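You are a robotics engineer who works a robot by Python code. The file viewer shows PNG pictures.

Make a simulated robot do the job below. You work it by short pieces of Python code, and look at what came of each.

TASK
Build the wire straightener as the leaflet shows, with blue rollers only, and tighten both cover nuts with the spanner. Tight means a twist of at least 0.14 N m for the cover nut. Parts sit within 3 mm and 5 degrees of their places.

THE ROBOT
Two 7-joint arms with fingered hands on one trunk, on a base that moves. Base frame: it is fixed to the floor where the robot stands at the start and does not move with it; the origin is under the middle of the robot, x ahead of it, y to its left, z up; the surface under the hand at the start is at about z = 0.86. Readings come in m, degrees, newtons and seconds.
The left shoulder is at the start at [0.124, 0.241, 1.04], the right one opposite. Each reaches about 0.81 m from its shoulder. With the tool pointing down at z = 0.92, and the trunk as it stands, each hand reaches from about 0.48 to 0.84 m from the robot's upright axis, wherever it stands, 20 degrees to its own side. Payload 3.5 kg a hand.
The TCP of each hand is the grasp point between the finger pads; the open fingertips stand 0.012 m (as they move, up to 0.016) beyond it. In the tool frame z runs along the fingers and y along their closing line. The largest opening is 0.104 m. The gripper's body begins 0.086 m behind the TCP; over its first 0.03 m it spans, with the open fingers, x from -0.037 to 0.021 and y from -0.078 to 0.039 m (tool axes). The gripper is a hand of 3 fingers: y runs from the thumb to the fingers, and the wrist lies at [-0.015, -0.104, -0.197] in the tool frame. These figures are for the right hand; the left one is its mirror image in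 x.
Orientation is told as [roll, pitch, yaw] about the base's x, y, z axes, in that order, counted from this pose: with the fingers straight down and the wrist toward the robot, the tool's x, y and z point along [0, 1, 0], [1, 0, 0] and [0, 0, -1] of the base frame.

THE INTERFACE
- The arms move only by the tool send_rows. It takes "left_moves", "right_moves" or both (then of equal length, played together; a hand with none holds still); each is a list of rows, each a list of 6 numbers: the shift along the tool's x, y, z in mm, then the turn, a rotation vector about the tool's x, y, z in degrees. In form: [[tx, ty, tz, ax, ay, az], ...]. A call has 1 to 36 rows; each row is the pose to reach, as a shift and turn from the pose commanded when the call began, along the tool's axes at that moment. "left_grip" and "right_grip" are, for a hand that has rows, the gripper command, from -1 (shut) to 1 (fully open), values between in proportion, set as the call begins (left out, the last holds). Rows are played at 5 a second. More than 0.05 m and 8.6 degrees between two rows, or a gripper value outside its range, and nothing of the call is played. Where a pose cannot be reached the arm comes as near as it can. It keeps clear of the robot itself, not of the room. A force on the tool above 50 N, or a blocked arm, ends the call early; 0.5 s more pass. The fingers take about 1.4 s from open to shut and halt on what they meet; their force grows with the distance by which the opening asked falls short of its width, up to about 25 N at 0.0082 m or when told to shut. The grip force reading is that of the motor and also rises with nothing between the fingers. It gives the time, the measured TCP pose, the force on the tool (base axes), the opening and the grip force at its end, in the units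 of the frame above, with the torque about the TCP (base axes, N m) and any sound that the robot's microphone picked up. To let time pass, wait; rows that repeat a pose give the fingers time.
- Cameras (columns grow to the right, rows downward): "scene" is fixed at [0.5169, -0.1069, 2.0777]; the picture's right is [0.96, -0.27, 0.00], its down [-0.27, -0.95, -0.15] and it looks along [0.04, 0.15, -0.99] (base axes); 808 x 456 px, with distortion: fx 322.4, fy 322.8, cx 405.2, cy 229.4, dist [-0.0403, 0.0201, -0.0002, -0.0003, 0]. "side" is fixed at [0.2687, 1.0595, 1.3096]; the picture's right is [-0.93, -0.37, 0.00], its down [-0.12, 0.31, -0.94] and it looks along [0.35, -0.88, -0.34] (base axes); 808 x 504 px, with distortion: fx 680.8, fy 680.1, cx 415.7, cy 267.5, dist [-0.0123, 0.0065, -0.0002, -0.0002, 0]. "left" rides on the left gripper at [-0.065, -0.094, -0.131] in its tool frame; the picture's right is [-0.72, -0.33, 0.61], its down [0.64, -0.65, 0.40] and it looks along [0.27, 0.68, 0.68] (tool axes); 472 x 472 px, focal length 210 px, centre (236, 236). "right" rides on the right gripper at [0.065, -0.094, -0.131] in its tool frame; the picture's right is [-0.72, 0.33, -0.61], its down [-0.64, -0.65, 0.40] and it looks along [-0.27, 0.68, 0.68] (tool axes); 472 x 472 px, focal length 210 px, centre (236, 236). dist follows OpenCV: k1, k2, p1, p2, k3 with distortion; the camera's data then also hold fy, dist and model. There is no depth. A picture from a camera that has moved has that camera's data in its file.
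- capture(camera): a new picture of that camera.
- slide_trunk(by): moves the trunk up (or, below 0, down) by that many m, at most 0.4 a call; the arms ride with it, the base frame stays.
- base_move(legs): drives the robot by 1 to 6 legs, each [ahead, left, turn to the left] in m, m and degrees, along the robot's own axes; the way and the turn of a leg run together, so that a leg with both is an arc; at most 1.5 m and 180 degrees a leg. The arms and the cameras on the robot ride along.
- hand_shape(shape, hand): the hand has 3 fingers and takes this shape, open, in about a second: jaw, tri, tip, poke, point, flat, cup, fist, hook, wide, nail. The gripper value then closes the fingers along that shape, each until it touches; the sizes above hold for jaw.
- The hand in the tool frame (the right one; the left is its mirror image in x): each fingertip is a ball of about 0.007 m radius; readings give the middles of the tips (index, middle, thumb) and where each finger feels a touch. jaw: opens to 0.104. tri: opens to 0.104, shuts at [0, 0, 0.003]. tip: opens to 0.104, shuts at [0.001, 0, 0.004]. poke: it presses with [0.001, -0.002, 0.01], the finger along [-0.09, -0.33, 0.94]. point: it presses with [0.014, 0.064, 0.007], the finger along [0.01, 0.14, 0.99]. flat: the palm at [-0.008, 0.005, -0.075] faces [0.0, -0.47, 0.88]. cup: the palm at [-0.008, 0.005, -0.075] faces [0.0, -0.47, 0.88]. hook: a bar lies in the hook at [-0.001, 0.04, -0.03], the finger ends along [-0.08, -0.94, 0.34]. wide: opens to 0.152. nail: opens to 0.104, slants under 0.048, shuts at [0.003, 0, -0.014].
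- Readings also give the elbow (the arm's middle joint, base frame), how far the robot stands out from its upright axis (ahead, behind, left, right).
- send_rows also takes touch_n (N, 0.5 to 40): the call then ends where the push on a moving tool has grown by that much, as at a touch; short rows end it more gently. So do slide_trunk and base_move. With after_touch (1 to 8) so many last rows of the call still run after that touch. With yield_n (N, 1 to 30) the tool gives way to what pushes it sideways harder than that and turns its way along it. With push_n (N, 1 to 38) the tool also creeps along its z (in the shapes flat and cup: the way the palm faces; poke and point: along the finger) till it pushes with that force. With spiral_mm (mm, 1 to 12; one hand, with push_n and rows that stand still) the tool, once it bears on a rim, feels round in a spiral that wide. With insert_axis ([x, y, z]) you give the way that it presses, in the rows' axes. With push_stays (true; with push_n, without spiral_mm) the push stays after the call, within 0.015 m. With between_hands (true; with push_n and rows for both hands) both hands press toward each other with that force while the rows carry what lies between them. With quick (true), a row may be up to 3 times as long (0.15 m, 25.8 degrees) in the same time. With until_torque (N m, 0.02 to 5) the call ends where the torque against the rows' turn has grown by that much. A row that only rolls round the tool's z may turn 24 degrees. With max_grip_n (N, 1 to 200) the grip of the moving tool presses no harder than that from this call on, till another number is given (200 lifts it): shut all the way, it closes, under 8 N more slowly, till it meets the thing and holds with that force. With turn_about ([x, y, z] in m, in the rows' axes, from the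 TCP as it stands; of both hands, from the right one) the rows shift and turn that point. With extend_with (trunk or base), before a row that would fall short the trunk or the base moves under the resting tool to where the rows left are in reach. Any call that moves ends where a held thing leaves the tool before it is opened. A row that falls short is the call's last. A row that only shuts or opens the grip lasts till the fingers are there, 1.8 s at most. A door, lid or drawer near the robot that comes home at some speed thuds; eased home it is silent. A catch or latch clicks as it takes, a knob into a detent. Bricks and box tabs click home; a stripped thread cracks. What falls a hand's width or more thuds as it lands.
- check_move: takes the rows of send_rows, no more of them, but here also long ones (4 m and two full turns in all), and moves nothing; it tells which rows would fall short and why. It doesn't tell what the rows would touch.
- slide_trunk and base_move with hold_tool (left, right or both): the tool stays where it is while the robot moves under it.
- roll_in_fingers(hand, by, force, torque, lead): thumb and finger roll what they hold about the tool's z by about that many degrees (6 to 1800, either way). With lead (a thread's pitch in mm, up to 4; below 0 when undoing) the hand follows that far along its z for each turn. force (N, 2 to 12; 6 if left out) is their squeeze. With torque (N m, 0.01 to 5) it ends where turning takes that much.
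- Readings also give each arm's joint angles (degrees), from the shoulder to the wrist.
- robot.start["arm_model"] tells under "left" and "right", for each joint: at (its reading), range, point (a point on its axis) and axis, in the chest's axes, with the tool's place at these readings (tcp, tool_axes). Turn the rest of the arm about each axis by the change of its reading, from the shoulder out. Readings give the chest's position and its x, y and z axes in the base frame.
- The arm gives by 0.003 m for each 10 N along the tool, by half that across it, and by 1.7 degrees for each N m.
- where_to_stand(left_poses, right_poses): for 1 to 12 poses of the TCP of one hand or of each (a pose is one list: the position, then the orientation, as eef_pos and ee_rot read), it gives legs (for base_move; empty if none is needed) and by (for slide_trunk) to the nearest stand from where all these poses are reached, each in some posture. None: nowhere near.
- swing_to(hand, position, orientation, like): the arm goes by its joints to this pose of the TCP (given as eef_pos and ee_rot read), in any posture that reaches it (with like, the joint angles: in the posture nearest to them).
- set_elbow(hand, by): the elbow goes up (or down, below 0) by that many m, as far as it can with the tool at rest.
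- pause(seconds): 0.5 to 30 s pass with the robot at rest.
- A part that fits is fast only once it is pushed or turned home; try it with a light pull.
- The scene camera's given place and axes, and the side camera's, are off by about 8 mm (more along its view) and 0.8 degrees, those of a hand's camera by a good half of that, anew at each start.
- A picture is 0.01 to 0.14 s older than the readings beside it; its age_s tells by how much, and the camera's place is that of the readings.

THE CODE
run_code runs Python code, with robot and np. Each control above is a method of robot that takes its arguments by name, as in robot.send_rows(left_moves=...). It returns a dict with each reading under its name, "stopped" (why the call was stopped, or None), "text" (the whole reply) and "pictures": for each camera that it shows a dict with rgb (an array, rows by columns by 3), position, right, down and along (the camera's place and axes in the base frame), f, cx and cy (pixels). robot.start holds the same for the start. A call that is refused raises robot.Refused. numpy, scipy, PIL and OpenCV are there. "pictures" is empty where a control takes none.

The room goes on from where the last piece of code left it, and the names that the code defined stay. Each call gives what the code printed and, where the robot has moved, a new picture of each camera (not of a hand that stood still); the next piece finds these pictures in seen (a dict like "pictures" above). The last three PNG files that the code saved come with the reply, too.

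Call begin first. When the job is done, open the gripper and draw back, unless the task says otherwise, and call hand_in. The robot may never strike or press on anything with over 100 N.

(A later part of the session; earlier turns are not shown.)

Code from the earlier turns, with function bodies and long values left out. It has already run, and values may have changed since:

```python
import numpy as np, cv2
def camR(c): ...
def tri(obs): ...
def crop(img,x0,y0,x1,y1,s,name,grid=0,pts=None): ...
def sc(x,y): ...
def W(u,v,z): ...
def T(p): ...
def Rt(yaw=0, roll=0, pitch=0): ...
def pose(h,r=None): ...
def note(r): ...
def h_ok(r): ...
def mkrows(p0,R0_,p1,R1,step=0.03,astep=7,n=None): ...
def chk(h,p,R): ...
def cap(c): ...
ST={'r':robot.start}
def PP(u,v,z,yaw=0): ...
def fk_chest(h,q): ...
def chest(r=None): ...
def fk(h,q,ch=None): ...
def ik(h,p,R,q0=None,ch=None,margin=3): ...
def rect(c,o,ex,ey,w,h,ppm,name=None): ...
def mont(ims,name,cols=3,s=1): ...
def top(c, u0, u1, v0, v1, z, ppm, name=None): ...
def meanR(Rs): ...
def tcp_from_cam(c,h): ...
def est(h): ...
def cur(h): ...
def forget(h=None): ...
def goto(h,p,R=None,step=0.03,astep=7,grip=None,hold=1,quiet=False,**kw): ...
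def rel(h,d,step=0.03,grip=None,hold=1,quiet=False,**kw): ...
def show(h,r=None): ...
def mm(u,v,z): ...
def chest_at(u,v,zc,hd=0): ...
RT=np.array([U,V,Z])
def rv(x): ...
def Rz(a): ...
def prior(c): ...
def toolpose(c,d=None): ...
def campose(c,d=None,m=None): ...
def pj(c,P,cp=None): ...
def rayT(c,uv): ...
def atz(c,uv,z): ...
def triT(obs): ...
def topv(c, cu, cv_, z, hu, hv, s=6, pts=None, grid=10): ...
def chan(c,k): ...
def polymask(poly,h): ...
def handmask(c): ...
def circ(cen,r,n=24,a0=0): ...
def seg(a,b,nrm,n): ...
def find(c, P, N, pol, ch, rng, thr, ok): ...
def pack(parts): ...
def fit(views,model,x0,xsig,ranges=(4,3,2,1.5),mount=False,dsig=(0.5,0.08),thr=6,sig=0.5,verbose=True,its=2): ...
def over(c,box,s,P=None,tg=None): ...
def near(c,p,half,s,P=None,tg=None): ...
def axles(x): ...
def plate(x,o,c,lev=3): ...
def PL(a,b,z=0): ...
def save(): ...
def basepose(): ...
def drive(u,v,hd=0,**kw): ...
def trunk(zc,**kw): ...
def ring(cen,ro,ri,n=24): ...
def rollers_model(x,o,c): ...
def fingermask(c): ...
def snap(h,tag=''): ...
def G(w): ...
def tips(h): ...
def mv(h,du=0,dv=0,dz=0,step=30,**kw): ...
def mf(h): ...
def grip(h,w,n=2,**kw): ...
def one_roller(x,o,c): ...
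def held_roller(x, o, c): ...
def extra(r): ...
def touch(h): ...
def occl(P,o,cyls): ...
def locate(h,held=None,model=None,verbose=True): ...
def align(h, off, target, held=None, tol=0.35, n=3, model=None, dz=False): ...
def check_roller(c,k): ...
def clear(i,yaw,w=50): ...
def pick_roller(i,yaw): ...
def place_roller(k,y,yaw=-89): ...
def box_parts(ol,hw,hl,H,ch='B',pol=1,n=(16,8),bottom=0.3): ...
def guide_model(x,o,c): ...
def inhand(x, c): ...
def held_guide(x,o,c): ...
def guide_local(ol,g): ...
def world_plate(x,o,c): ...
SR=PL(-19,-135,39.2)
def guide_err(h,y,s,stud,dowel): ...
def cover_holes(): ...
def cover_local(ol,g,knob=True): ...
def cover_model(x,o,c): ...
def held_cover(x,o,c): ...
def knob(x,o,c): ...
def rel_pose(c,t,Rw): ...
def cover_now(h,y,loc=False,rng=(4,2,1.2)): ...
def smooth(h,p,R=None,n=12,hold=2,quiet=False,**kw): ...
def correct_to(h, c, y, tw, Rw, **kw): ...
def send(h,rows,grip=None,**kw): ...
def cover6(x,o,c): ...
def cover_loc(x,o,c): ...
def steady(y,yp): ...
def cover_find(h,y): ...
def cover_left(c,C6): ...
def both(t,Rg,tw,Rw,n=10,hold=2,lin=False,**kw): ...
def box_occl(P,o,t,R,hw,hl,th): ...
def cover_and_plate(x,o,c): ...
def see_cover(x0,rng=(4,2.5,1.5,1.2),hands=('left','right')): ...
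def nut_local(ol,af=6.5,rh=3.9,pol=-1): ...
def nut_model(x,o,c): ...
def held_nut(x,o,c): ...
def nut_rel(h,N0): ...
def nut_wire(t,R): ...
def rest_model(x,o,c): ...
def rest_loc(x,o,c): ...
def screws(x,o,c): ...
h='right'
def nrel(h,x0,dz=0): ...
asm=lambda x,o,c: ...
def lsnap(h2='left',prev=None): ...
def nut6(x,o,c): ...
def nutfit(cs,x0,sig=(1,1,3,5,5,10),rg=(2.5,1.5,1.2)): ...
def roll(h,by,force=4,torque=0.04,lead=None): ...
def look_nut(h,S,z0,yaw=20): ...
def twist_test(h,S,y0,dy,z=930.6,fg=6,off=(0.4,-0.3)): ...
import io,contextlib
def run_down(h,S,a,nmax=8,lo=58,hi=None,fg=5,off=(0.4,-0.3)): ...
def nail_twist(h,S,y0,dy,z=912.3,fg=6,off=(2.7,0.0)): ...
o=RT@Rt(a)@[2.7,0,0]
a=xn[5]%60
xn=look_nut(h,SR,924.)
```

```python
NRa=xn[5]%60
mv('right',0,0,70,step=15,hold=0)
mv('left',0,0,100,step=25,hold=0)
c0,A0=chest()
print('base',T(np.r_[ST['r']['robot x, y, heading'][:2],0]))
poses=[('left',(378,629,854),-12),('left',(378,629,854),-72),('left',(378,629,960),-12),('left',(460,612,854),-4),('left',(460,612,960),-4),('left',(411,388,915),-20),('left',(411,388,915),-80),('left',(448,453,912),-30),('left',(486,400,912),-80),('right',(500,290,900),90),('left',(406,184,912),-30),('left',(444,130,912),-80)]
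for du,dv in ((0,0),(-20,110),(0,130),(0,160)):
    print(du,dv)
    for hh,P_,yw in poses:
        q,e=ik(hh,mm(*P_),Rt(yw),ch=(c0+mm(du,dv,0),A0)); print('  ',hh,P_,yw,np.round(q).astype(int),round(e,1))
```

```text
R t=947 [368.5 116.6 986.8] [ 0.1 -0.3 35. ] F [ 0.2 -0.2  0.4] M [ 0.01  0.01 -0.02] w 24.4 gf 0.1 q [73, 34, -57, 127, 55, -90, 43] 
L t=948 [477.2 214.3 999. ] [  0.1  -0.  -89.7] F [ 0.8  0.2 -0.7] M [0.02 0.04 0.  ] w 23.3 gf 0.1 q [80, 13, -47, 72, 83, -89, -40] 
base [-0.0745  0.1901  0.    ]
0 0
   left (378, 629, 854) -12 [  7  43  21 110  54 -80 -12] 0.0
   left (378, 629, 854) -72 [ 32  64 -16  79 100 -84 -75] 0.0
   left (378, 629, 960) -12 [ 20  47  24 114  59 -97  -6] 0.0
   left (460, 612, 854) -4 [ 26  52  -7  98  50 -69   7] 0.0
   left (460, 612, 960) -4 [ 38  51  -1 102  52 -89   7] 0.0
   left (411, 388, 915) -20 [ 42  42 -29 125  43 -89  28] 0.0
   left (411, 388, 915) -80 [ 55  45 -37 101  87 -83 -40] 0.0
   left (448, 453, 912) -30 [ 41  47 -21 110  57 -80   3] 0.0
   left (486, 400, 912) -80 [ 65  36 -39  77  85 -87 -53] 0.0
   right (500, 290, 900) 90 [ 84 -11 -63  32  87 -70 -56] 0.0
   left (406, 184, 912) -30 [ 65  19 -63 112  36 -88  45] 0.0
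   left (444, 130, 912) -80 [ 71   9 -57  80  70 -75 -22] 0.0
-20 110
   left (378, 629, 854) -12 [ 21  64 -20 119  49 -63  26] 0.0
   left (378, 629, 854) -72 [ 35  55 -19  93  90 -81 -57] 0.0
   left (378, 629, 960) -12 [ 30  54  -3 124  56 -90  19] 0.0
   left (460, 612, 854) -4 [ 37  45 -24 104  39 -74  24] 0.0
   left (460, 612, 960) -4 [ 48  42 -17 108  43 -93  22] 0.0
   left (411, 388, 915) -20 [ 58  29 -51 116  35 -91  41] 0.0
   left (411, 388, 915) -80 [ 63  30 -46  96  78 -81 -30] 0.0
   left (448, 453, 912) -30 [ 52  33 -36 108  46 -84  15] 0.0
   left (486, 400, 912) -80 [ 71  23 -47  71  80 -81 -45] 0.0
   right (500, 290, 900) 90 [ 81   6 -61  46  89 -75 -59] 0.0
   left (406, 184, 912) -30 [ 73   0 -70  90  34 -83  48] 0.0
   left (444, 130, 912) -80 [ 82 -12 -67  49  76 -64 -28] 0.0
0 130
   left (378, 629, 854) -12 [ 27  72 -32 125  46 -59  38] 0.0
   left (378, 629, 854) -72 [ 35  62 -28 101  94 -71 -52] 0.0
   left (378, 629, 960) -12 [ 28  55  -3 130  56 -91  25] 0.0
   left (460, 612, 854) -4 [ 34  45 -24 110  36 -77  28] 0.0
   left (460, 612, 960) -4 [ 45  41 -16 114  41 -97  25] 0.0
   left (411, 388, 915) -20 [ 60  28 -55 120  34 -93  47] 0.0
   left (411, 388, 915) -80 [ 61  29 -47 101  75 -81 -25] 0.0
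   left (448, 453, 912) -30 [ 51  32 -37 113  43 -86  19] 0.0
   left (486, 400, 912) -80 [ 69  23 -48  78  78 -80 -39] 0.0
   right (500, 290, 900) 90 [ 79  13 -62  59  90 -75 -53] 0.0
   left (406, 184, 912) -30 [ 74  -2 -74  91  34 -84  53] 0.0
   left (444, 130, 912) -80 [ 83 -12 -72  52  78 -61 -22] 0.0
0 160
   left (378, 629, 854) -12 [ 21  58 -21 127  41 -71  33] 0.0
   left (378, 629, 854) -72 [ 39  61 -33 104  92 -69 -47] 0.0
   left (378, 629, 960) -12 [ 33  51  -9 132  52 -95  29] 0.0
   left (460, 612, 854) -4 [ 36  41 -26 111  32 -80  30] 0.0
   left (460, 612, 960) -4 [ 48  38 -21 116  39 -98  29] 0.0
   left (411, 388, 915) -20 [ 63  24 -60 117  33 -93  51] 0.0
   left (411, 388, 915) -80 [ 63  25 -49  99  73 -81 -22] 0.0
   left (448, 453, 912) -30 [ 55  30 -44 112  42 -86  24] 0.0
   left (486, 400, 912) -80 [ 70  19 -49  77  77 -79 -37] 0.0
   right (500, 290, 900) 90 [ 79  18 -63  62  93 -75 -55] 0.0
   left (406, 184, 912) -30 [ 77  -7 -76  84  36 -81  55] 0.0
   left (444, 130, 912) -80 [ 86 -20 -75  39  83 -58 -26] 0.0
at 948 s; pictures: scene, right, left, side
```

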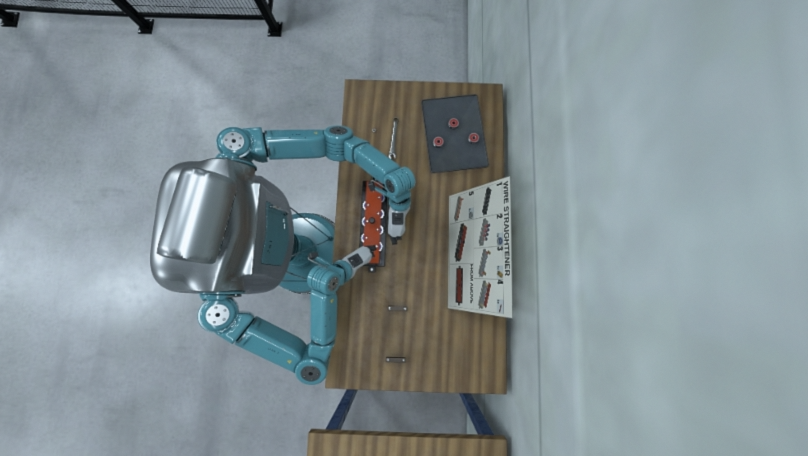

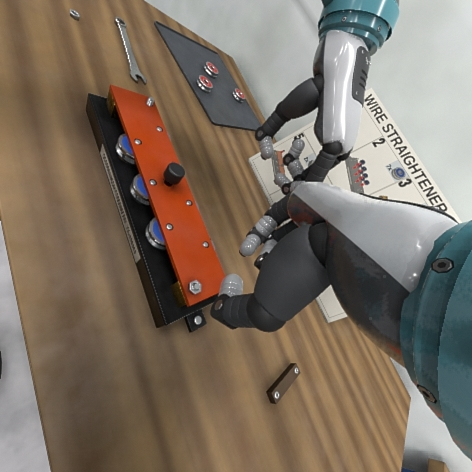

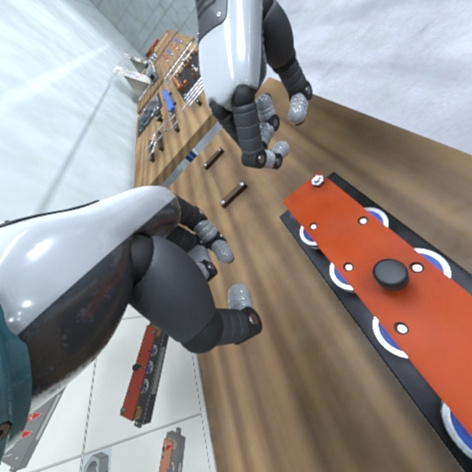

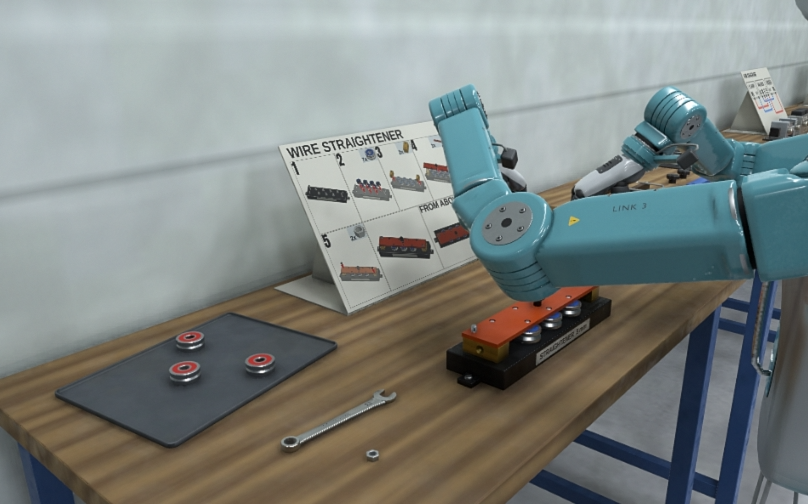

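```python
drive(-0.085,0.30,0); forget()
print(T(np.r_[ST['r']['robot x, y, heading'][:2],0]),ST['r']['chest position'])
h='left'
goto(h,mm(420,560,980),Rt(-50),step=0.03,hold=0)
o=RT@Rt(-72)@[-2.2,0,0]
goto(h,mm(378.1-o[0],629.2-o[1],890),Rt(-72),step=0.02,hold=3)
c1,x,e=nrel(h,np.array([378.1,629.2,866.3,-72,6.5,4.15]))
c1['mask']=np.zeros((472,472),bool)
x=fit([c1],nut_model,x,[3,3,0,10,0,0],ranges=(3,2,1.2),thr=6,dsig=(0.01,0.001))
mont([near(c1,x[:3],30,10),near(c1,x[:3],30,10,nut_wire(x[:3],Rz(x[3])))],'a.png',2); print(tips(h))
```

```text
base [-0.09   0.295 -0.5  ] chest [-0.031  0.293  1.167]  
[-0.0897  0.2951  0.    ] [0.0592, 0.2886, 1.1669]
L t=952 [419.5 560.7 980.2] [  0.   -0.2 -50. ] F [-0.7 -0.1  0. ] M [ 0.04  0.   -0.03] w 23.3 gf 0.0 q [56, 56, -29, 107, 82, -80, -13] 
L t=954 [379.9 631.1 889. ] [  0.1  -0.1 -72.1] F [ 0.1 -0.2 -0.6] M [-0.   -0.03  0.01] w 23.3 gf 0.0 q [40, 64, -27, 96, 98, -76, -54] 
  nut in tool [-2.71  1.17 22.84] n 40 x [378.18 628.72 866.3  -72.  ] tool [380.33 630.68 889.15]
fit n 40 med|r| 0.33 x [378.18 628.72 866.3  -73.23   6.5    4.15] sd [0.14 0.13 4.52]
[[-1.5, 19.0, -14.1], [8.7, -5.1, -46.8], [-1.1, -18.9, -15.2]]
at 954 s; pictures: scene, right, left, side, a.png
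```

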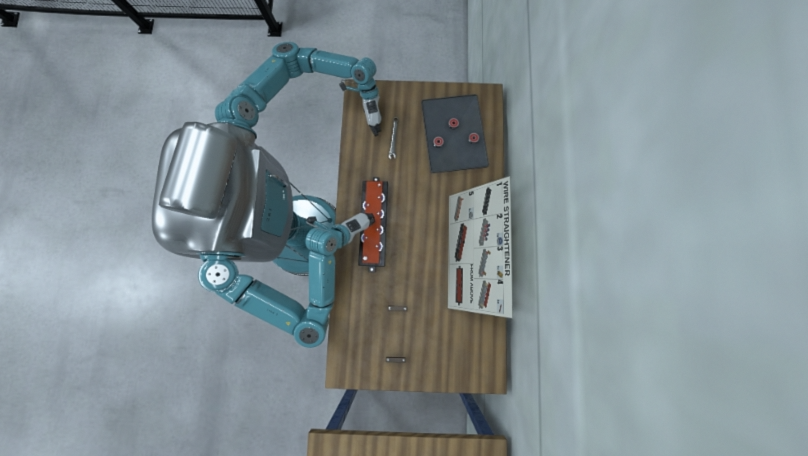

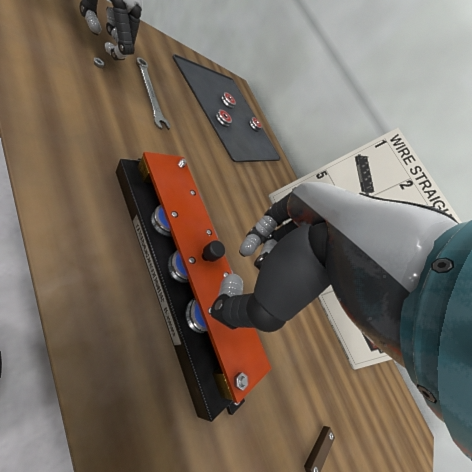

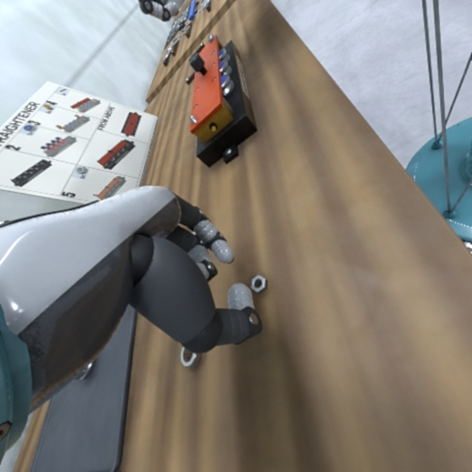

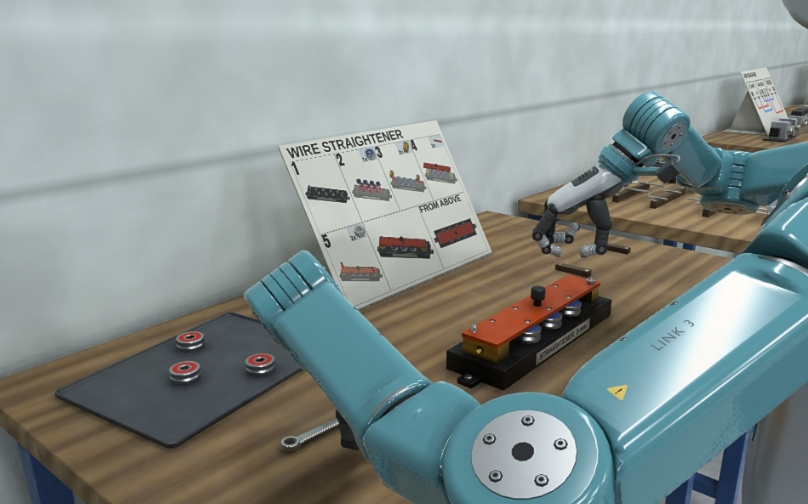

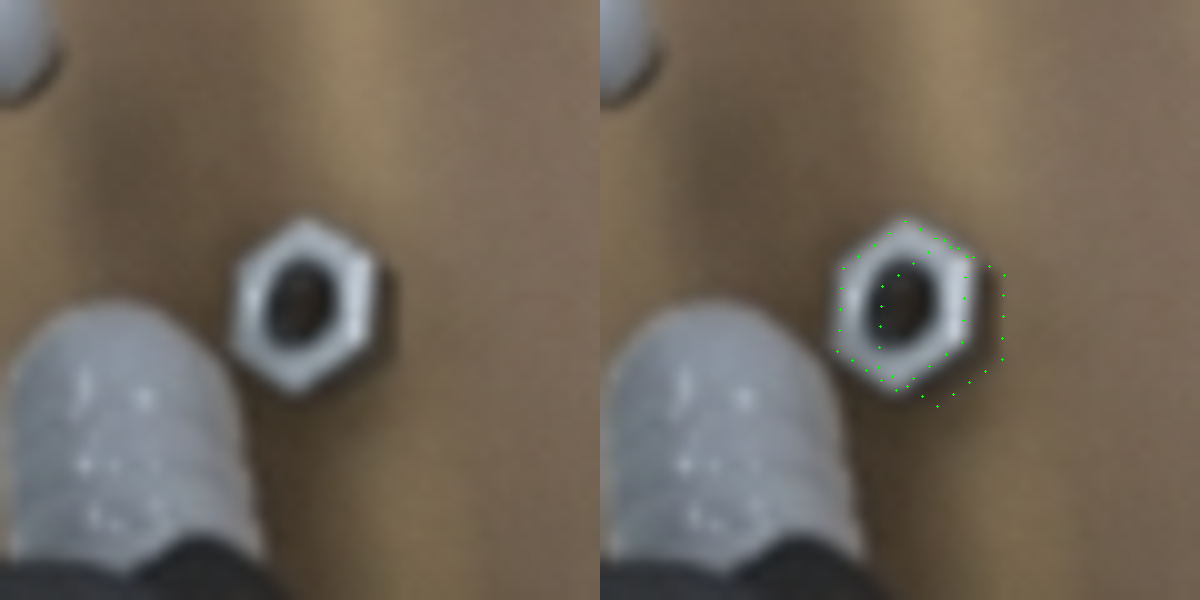

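```python
def shift_tool(h,d,**kw):
    dd=RT@cur(h)[1]@np.array(d,float); return mv(h,dd[0],dd[1],dd[2],**kw)
goto(h,cur(h)[0],Rt(-73),quiet=True,hold=0)
shift_tool(h,[-2.7+1.7,1.2+0.3,24],step=8,hold=2)
c1,x,e=nrel(h,x)
shift_tool(h,[e[0]+1.7,e[1]+0.3,8],step=3,hold=2,touch_n=4)
for i in range(6):
    mv(h,0,0,-0.8,step=2,hold=3,quiet=True); f=mf(h); print(i,np.round(T(est(h)[0])*1000,1),f,touch(h))
    if f[2]>0.8: break
c2,x2,e=nrel(h,x)
mont([near(c1,x[:3],30,10),near(c2,x[:3],30,10,nut_wire(x2[:3],Rz(x2[3])))],'a.png',2); print(tips(h))
```

```text
L t=956 [380.3 628.  866.3] [  0.1  -0.1 -72.9] F [ 0.4 -0.5  0.5] M [-0.01  0.03 -0.02] w 23.3 gf 0.0 q [39, 62, -28, 95, 97, -75, -57] 
  nut in tool [-2.67 -1.77  0.21] n 34 x [377.79 628.98 866.3  -73.23] tool [380.86 628.07 866.52]
L t=957 [376.8 628.9 857.6] [  0.1  -0.1 -72.8] F [-0.3 -0.7 -0.1] M [0.01 0.   0.  ] w 23.3 gf 0.0 q [37, 62, -28, 95, 97, -74, -58] 
0 [378.6 629.5 857.3] [ 0.04  0.01 -0.44] []
1 [378.5 629.5 857.4] [ 0.24  0.   -0.05] []
2 [377.8 629.4 855.5] [ 0.06  0.14 -0.19] []
3 [377.7 629.6 854.4] [-0.15  0.2  -0.08] []
4 [378.1 628.4 853.1] [ 0.07 -0.01 -0.31] []
5 [378.2 629.2 852.6] [ 0.04 -0.74  1.82] ['left_touch: [[-0.0064, 0.0146, -0.0072], -, [-0.0015, -0.0187, -0.0071]]']
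  nut in tool [ -1.12  -0.93 -13.9 ] n 38 x [377.42 629.63 866.3  -73.23] tool [378.8  629.06 852.4 ]
[[-1.5, 19.0, -14.1], [8.7, -5.1, -46.8], [-1.1, -18.9, -15.2]]
at 962 s; pictures: scene, left, side, a.png
```

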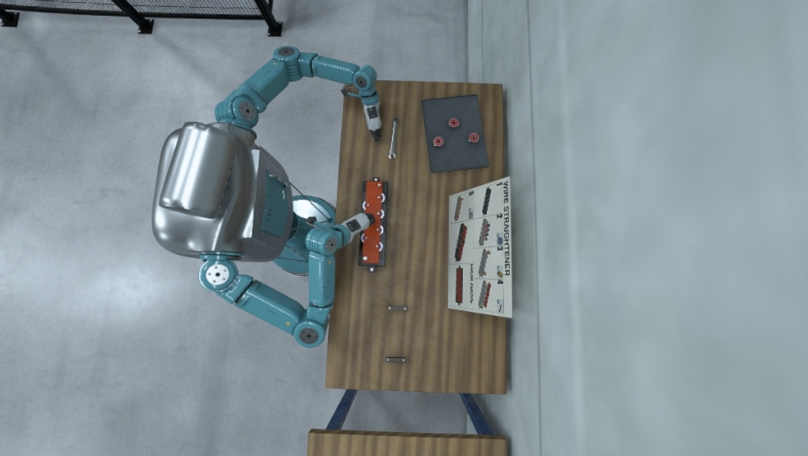

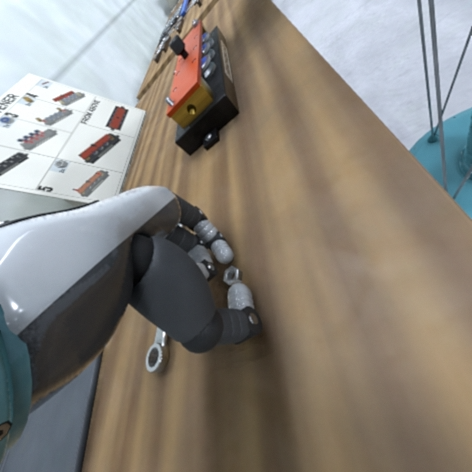

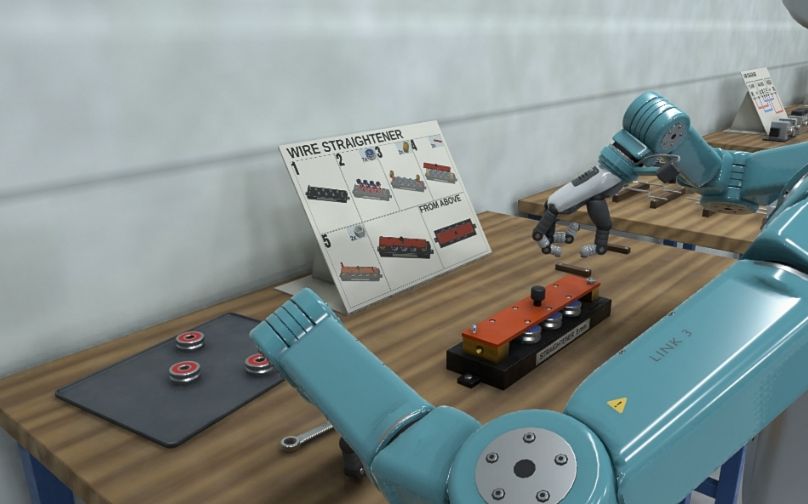

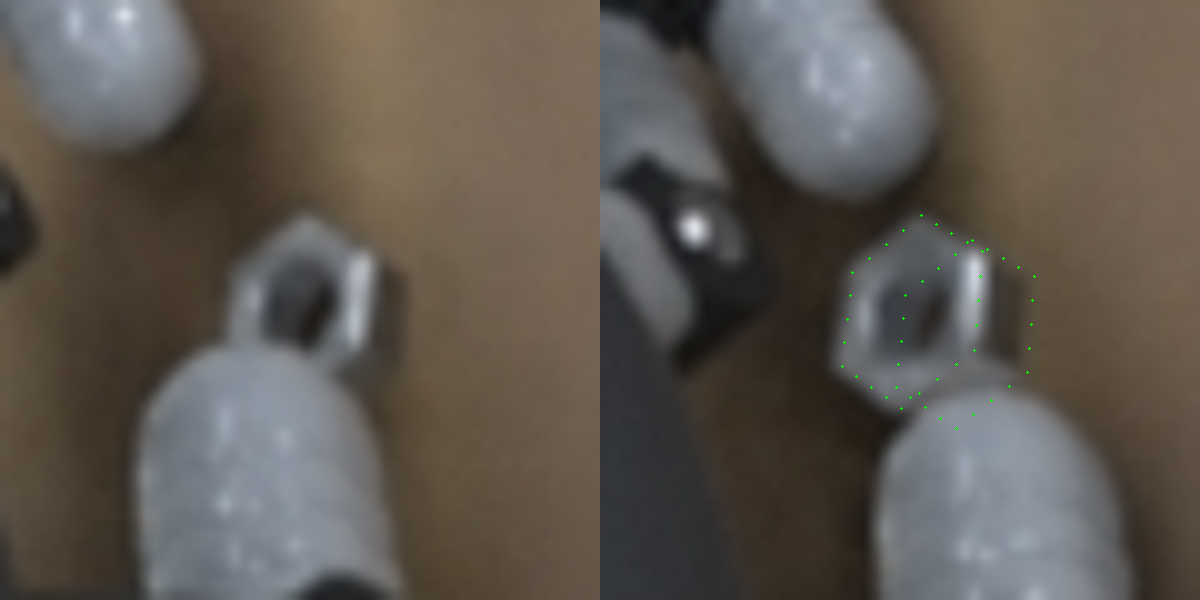

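```python
shift_tool(h,[0.9,0,-2.2],step=3,hold=3)
c1,x1,e=nrel(h,x); print(touch(h))
grip(h,0,n=3,max_grip_n=3); print(tips(h),touch(h))
c2=snap(h)
mv(h,0,0,4,step=2,hold=3); print(tips(h),touch(h))
c3=snap(h)
y=np.r_[e,0,0,0]
ims=[]
for c in (c1,c2,c3):
    t,R=inhand(y,c); ims+= [near(c,t,22,12,nut_wire(t,R))]
for c in (c1,c2,c3):
    t,R=inhand(y,c); ims+= [near(c,t,22,12)]
mont(ims,'a.png',3)
```

```text
L t=963 [378.4 629.1 855.2] [  0.1  -0.1 -72.8] F [ 0.1 -0.3  0.2] M [0.   0.   0.01] w 22.0 gf 0.0 q [37, 62, -28, 95, 97, -73, -58] 
  nut in tool [ -0.61  -0.09 -11.08] n 37 x [378.08 629.1  866.3  -73.23] tool [378.71 629.2  855.22]
[]
L t=965 [377.8 629.4 857.1] [  0.2  -0.1 -72.9] F [-0.2  1.   1.2] M [ 0.    0.03 -0.01] w 7.3 gf 2.7 q [37, 62, -28, 95, 97, -74, -58] 
[[-3.8, 9.8, -13.1], [7.9, -3.7, -52.3], [-3.0, -14.3, -15.1]] ['left_touch: [[-0.0013, 0.0027, -0.0075], -, [-0.0011, -0.0089, -0.0092]]']
L t=966 [378.3 629.6 858.8] [  0.1  -0.1 -72.9] F [0.1 0.7 0.3] M [ 0.01 -0.01 -0.01] w 6.4 gf 3.0 q [37, 62, -28, 95, 97, -74, -58] 
[[-4.3, 8.3, -12.8], [9.5, -3.9, -52.8], [-3.0, -14.3, -15.1]] ['left_touch: [[0.0003, 0.0044, -0.0079], -, [0.0012, -0.0077, -0.0069]]']
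at 966 s; pictures: scene, left, side, a.png
```

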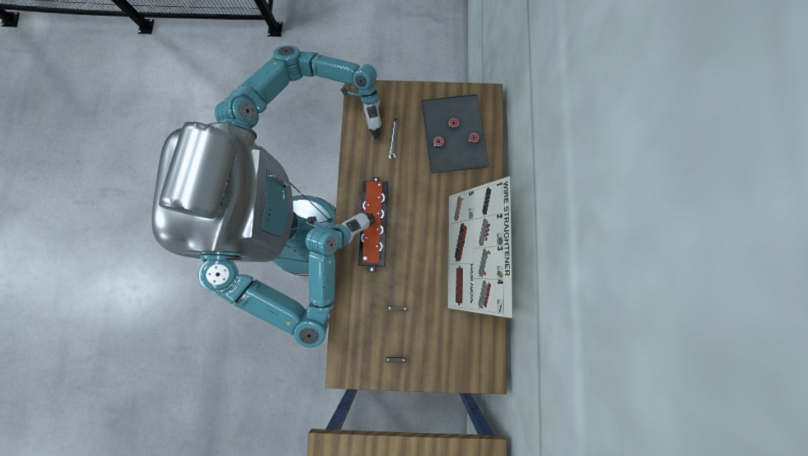

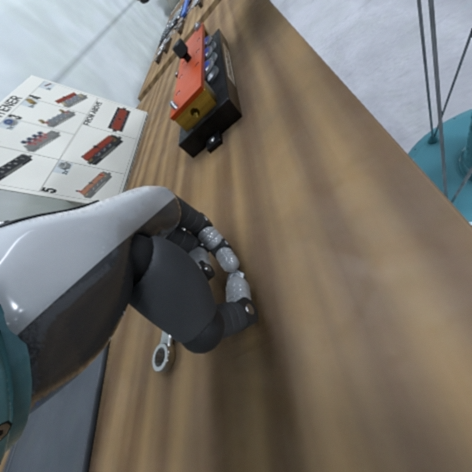

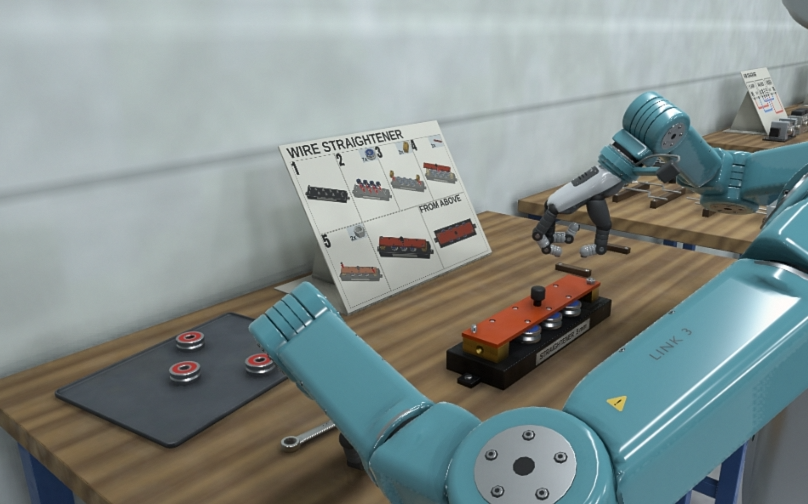

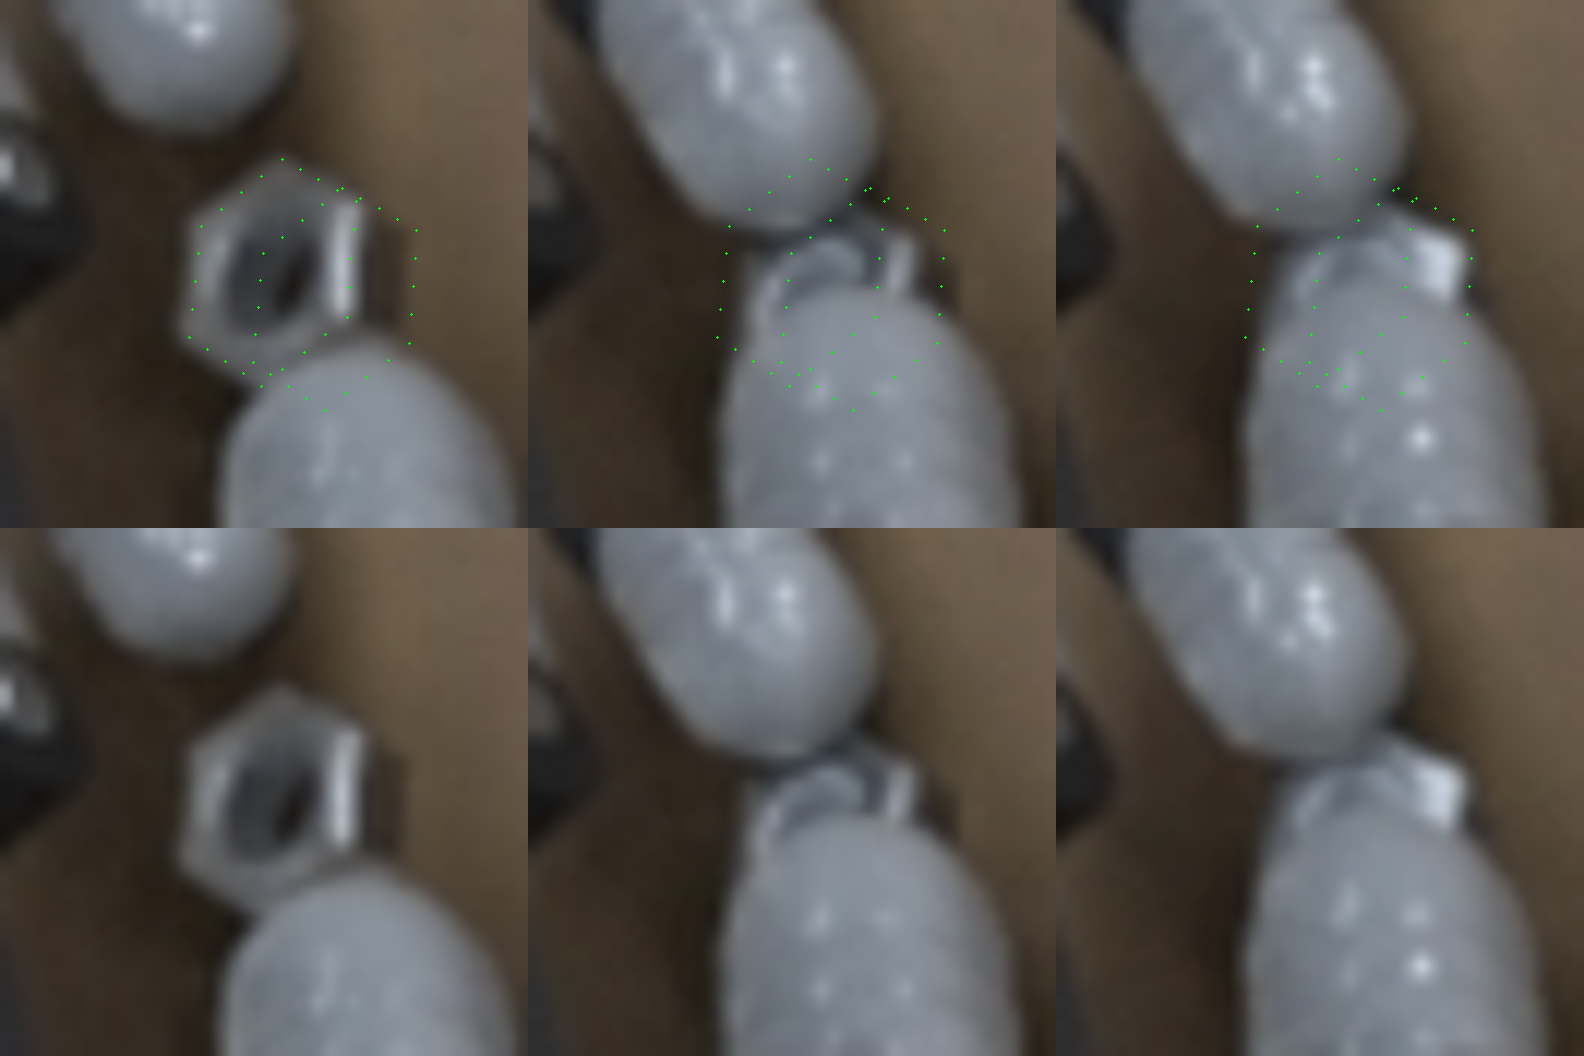

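```python
mv(h,0,0,6,step=2,hold=3); print(tips(h),touch(h))
c4=snap(h)
note(robot.pause(seconds=2)); print(tips(h),touch(h),ST['r']['left_width'])
c5=snap(h)
ims=[]
for c in (c3,c4,c5):
    t,R=inhand(y,c); ims+= [near(c,t,26,12)]
mont(ims,'a.png',3)
```

```text
L t=968 [377.8 629.2 865.4] [  0.1  -0.1 -72.8] F [-0.6 -0.5 -0.7] M [ 0.02 -0.04  0.  ] w 6.4 gf 2.9 q [38, 63, -27, 95, 97, -74, -57] 
[[-4.3, 8.3, -12.8], [9.5, -3.9, -52.8], [-3.0, -14.3, -15.1]] ['left_touch: [[0.0008, 0.0052, -0.008], -, [0.0007, -0.0077, -0.0078]]']
[[-4.3, 8.3, -12.8], [9.5, -3.9, -52.8], [-3.0, -14.3, -15.1]] ['left_touch: [[-0.0002, 0.0056, -0.0075], -, [0.001, -0.0084, -0.0084]]'] 0.0064
at 970 s; pictures: scene, left, side, a.png
```

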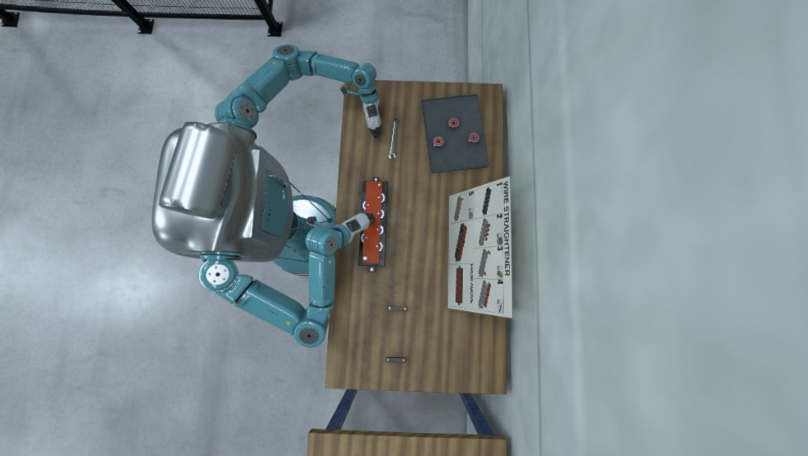

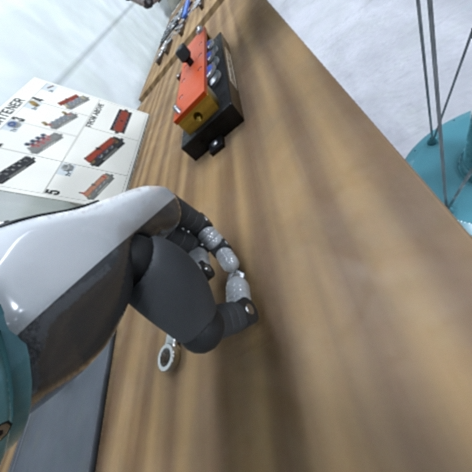

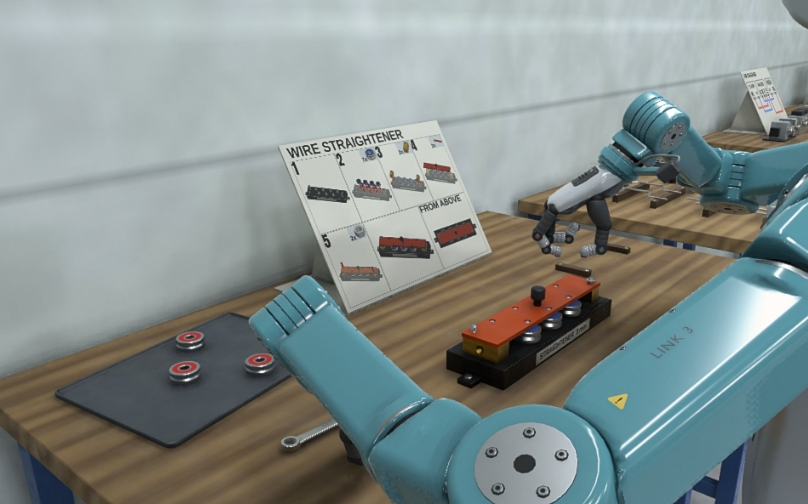

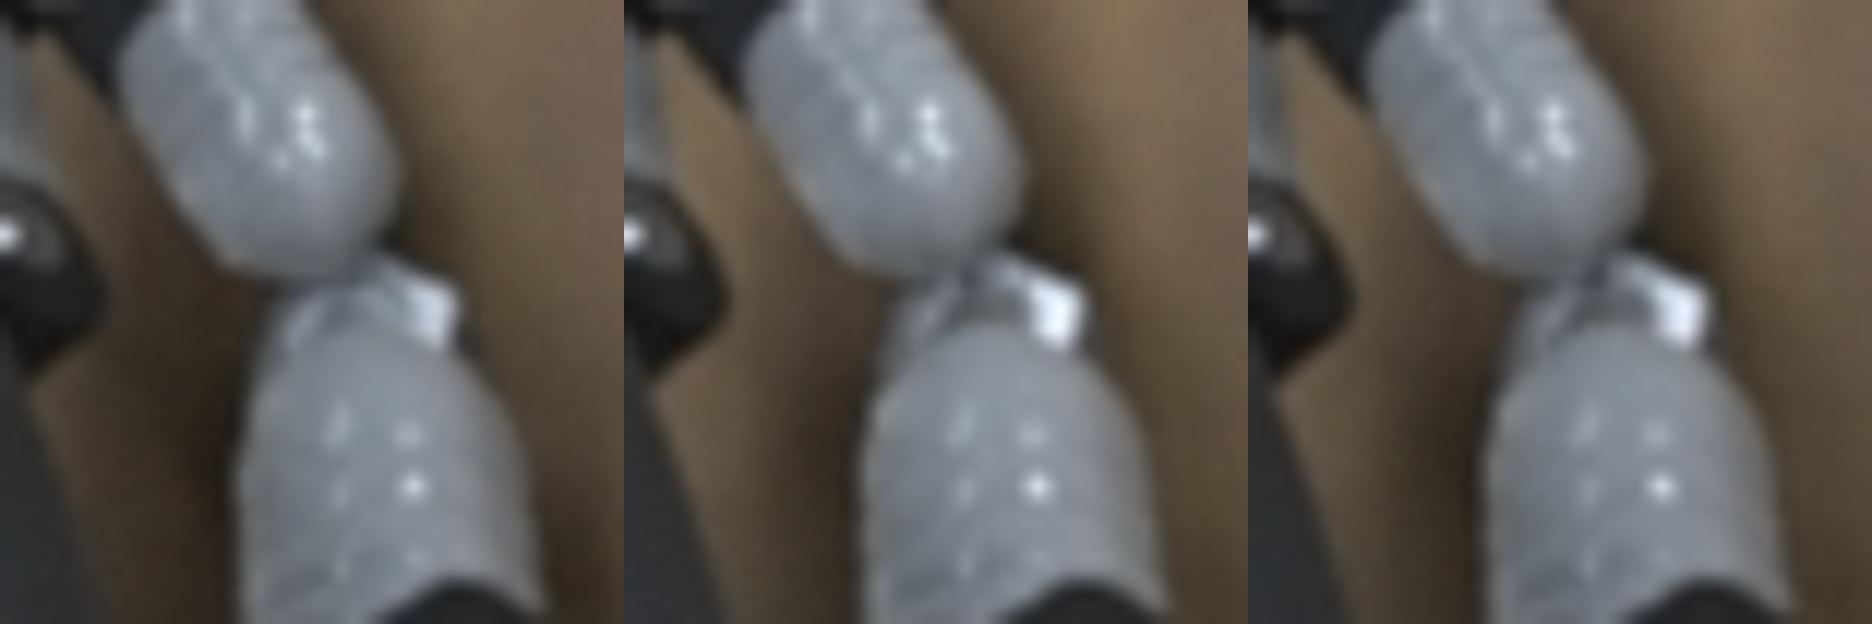

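```python
mv(h,0,0,-5,step=2,hold=2,quiet=True)
ims=[]
for i in range(7):
    mv(h,0,0,-1,step=2,hold=3,quiet=True); f=mf(h); print(i,np.round(T(est(h)[0])*1000,1),f,touch(h),tips(h))
    c=snap(h); ims.append(near(c,inhand(y,c)[0],20,9))
    if f[2]>1.5: break
grip(h,22,n=2)
c=snap(h); c['mask']=np.zeros((472,472),bool)
x=fit([c],nut_model,x,[3,3,0,10,0,0],ranges=(4,3,2,1.2),thr=6,dsig=(0.01,0.001))
p,R=toolpose(c); print(R.T@(x[:3]-p))
ims.append(near(c,inhand(y,c)[0],20,9,nut_wire(x[:3],Rz(x[3]))))
mont(ims,'a.png',4)
```

```text
0 [378.8 629.2 859.2] [0.93 0.15 0.03] ['left_touch: [[0.0004, 0.005, -0.0084], -, [0.0007, -0.0089, -0.0069]]'] [[-4.3, 8.3, -12.8], [9.5, -3.9, -52.8], [-3.0, -14.3, -15.1]]
1 [378.7 629.2 859.2] [0.28 0.23 0.58] ['left_touch: [[-0.0002, 0.0053, -0.0075], -, [0.0013, -0.007, -0.0072]]'] [[-4.3, 8.3, -12.8], [9.5, -3.9, -52.8], [-3.0, -14.3, -15.1]]
2 [378.9 629.6 858.8] [0.85 0.22 1.23] ['left_touch: [[0.0003, 0.0057, -0.0074], -, [0.0014, -0.0077, -0.0084]]'] [[-4.3, 8.3, -12.8], [9.5, -3.9, -52.8], [-3.0, -14.3, -15.1]]
3 [378.6 629.4 857.3] [0.73 0.18 1.99] ['left_touch: [[-0.0009, 0.005, -0.0081], -, [-0.0001, -0.0096, -0.0084]]'] [[-4.3, 8.3, -12.8], [9.5, -3.9, -52.8], [-3.0, -14.3, -15.1]]
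L t=976 [380.4 629.2 856.8] [  0.1  -0.1 -72.9] F [1.  0.3 0.6] M [ 0.    0.02 -0.01] w 22.7 gf 0.1 q [38, 62, -28, 94, 97, -74, -58] 
fit n 34 med|r| 0.40 x [378.86 631.27 866.3  -72.13   6.5    4.15] sd [0.14 0.15 4.97]
[-0.814  -2.7132 -9.425 ]
at 976 s; pictures: scene, left, side, a.png
```

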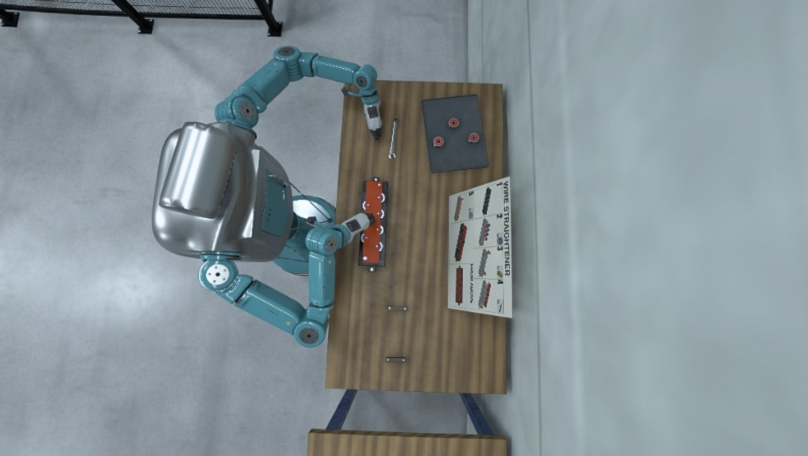

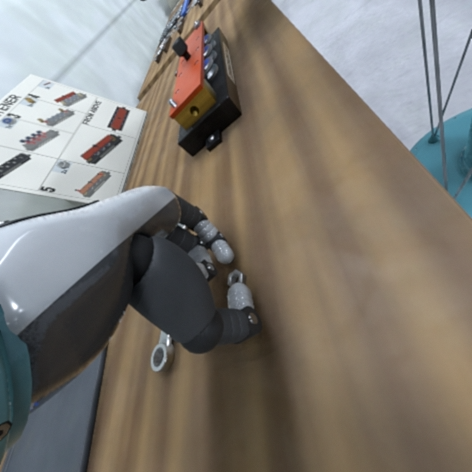

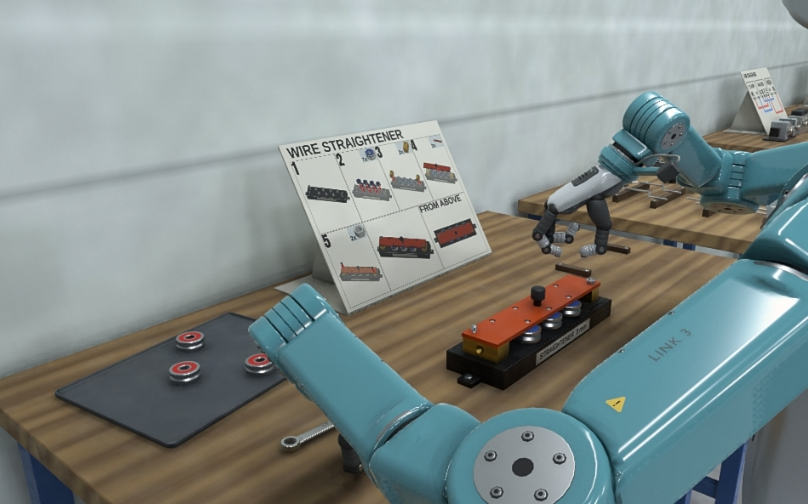

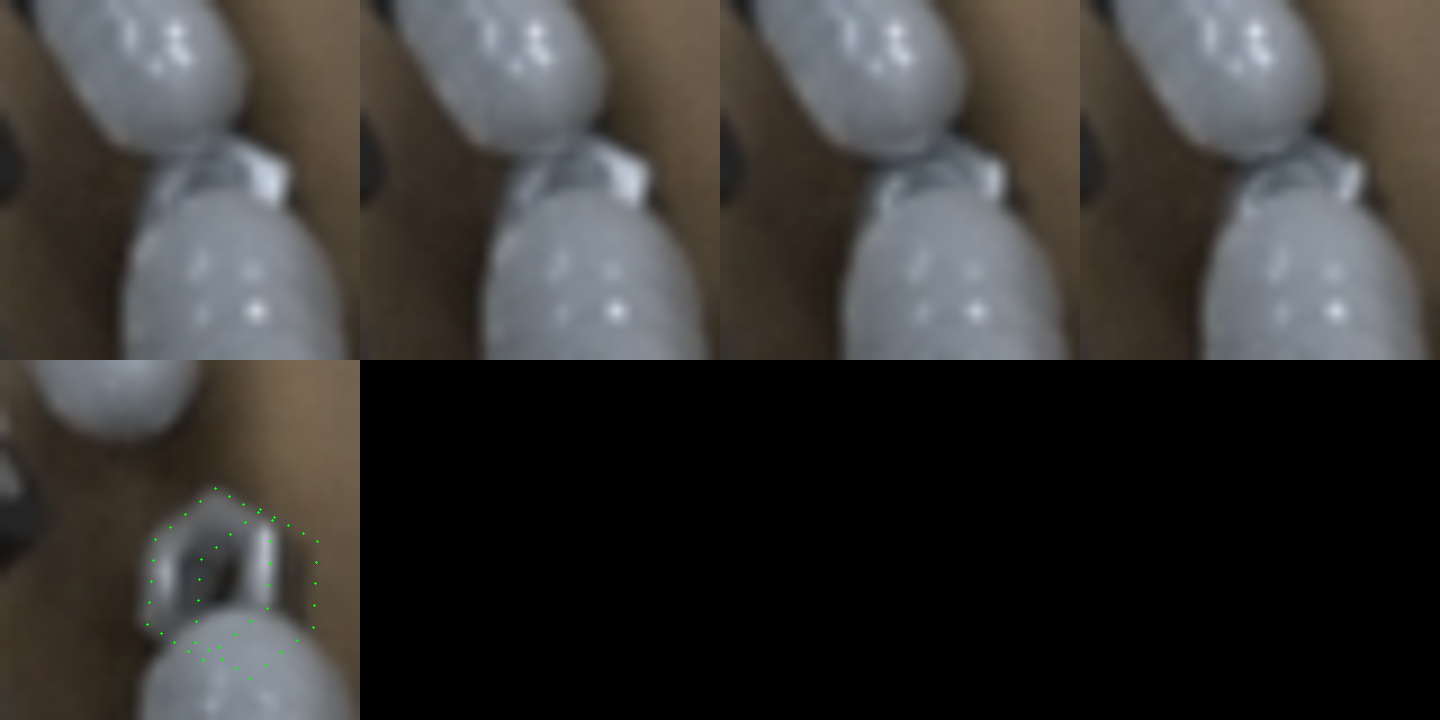

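```python
shift_tool(h,[-0.3,-0.8,0],step=3,hold=3)
c1,x1,e=nrel(h,x)
grip(h,0,n=3,max_grip_n=2.5); print(tips(h),touch(h))
c2=snap(h)
mv(h,0,0,4,step=2,hold=3); print(tips(h),touch(h))
c3=snap(h)
mv(h,0,0,5,step=2,hold=5); print(tips(h),touch(h))
c4=snap(h)
y=np.r_[e[0],-2.5,e[2],0,0,0]
mont([near(c,inhand(y,c)[0],20,11,nut_wire(*inhand(y,c))) for c in (c1,c2,c3,c4)]+[near(c,inhand(y,c)[0],20,11) for c in (c1,c2,c3,c4)],'a.png',4)
```

```text
L t=976 [378.3 630.6 856.6] [  0.1  -0.1 -72.8] F [-0.3  0.9  0.5] M [ 0.01 -0.03  0.  ] w 22.9 gf 0.1 q [37, 62, -28, 95, 97, -74, -58] 
  nut in tool [ 0.64 -1.46 -9.35] n 34 x [379.33 631.52 866.3  -72.13] tool [379.18 629.93 856.95]
L t=978 [378.2 630.3 856.5] [  0.1  -0.1 -72.9] F [0.1 0.6 0.2] M [-0.01  0.01 -0.04] w 8.4 gf 2.2 q [37, 62, -28, 95, 97, -74, -58] 
[[-3.1, 10.3, -13.7], [9.1, -4.0, -50.5], [-3.1, -14.4, -15.0]] ['left_touch: [[0.0005, 0.0056, -0.0074], -, [0.0009, -0.0085, -0.0077]]']
L t=979 [378.4 629.1 859.5] [  0.2  -0.1 -72.9] F [-0.1  0.1 -1. ] M [-0.   -0.03 -0.02] w 7.7 gf 2.7 q [37, 62, -27, 95, 97, -74, -58] 
[[-3.8, 10.0, -12.4], [9.7, -3.7, -52.0], [-3.1, -14.4, -15.0]] ['left_touch: [[0.0001, 0.0055, -0.0078], -, [0.0007, -0.0077, -0.0081]]']
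L t=981 [377.9 629.8 865.6] [  0.2  -0.1 -72.9] F [-0.2 -0.1  0.3] M [-0.01 -0.03  0.05] w 7.7 gf 2.6 q [38, 62, -27, 95, 97, -74, -57] 
[[-3.8, 10.0, -12.4], [9.7, -3.7, -52.0], [-3.1, -14.4, -15.0]] ['left_touch: [[0.0001, 0.0052, -0.0083], -, [0.0006, -0.0086, -0.0076]]']
at 981 s; pictures: scene, left, side, a.png
```

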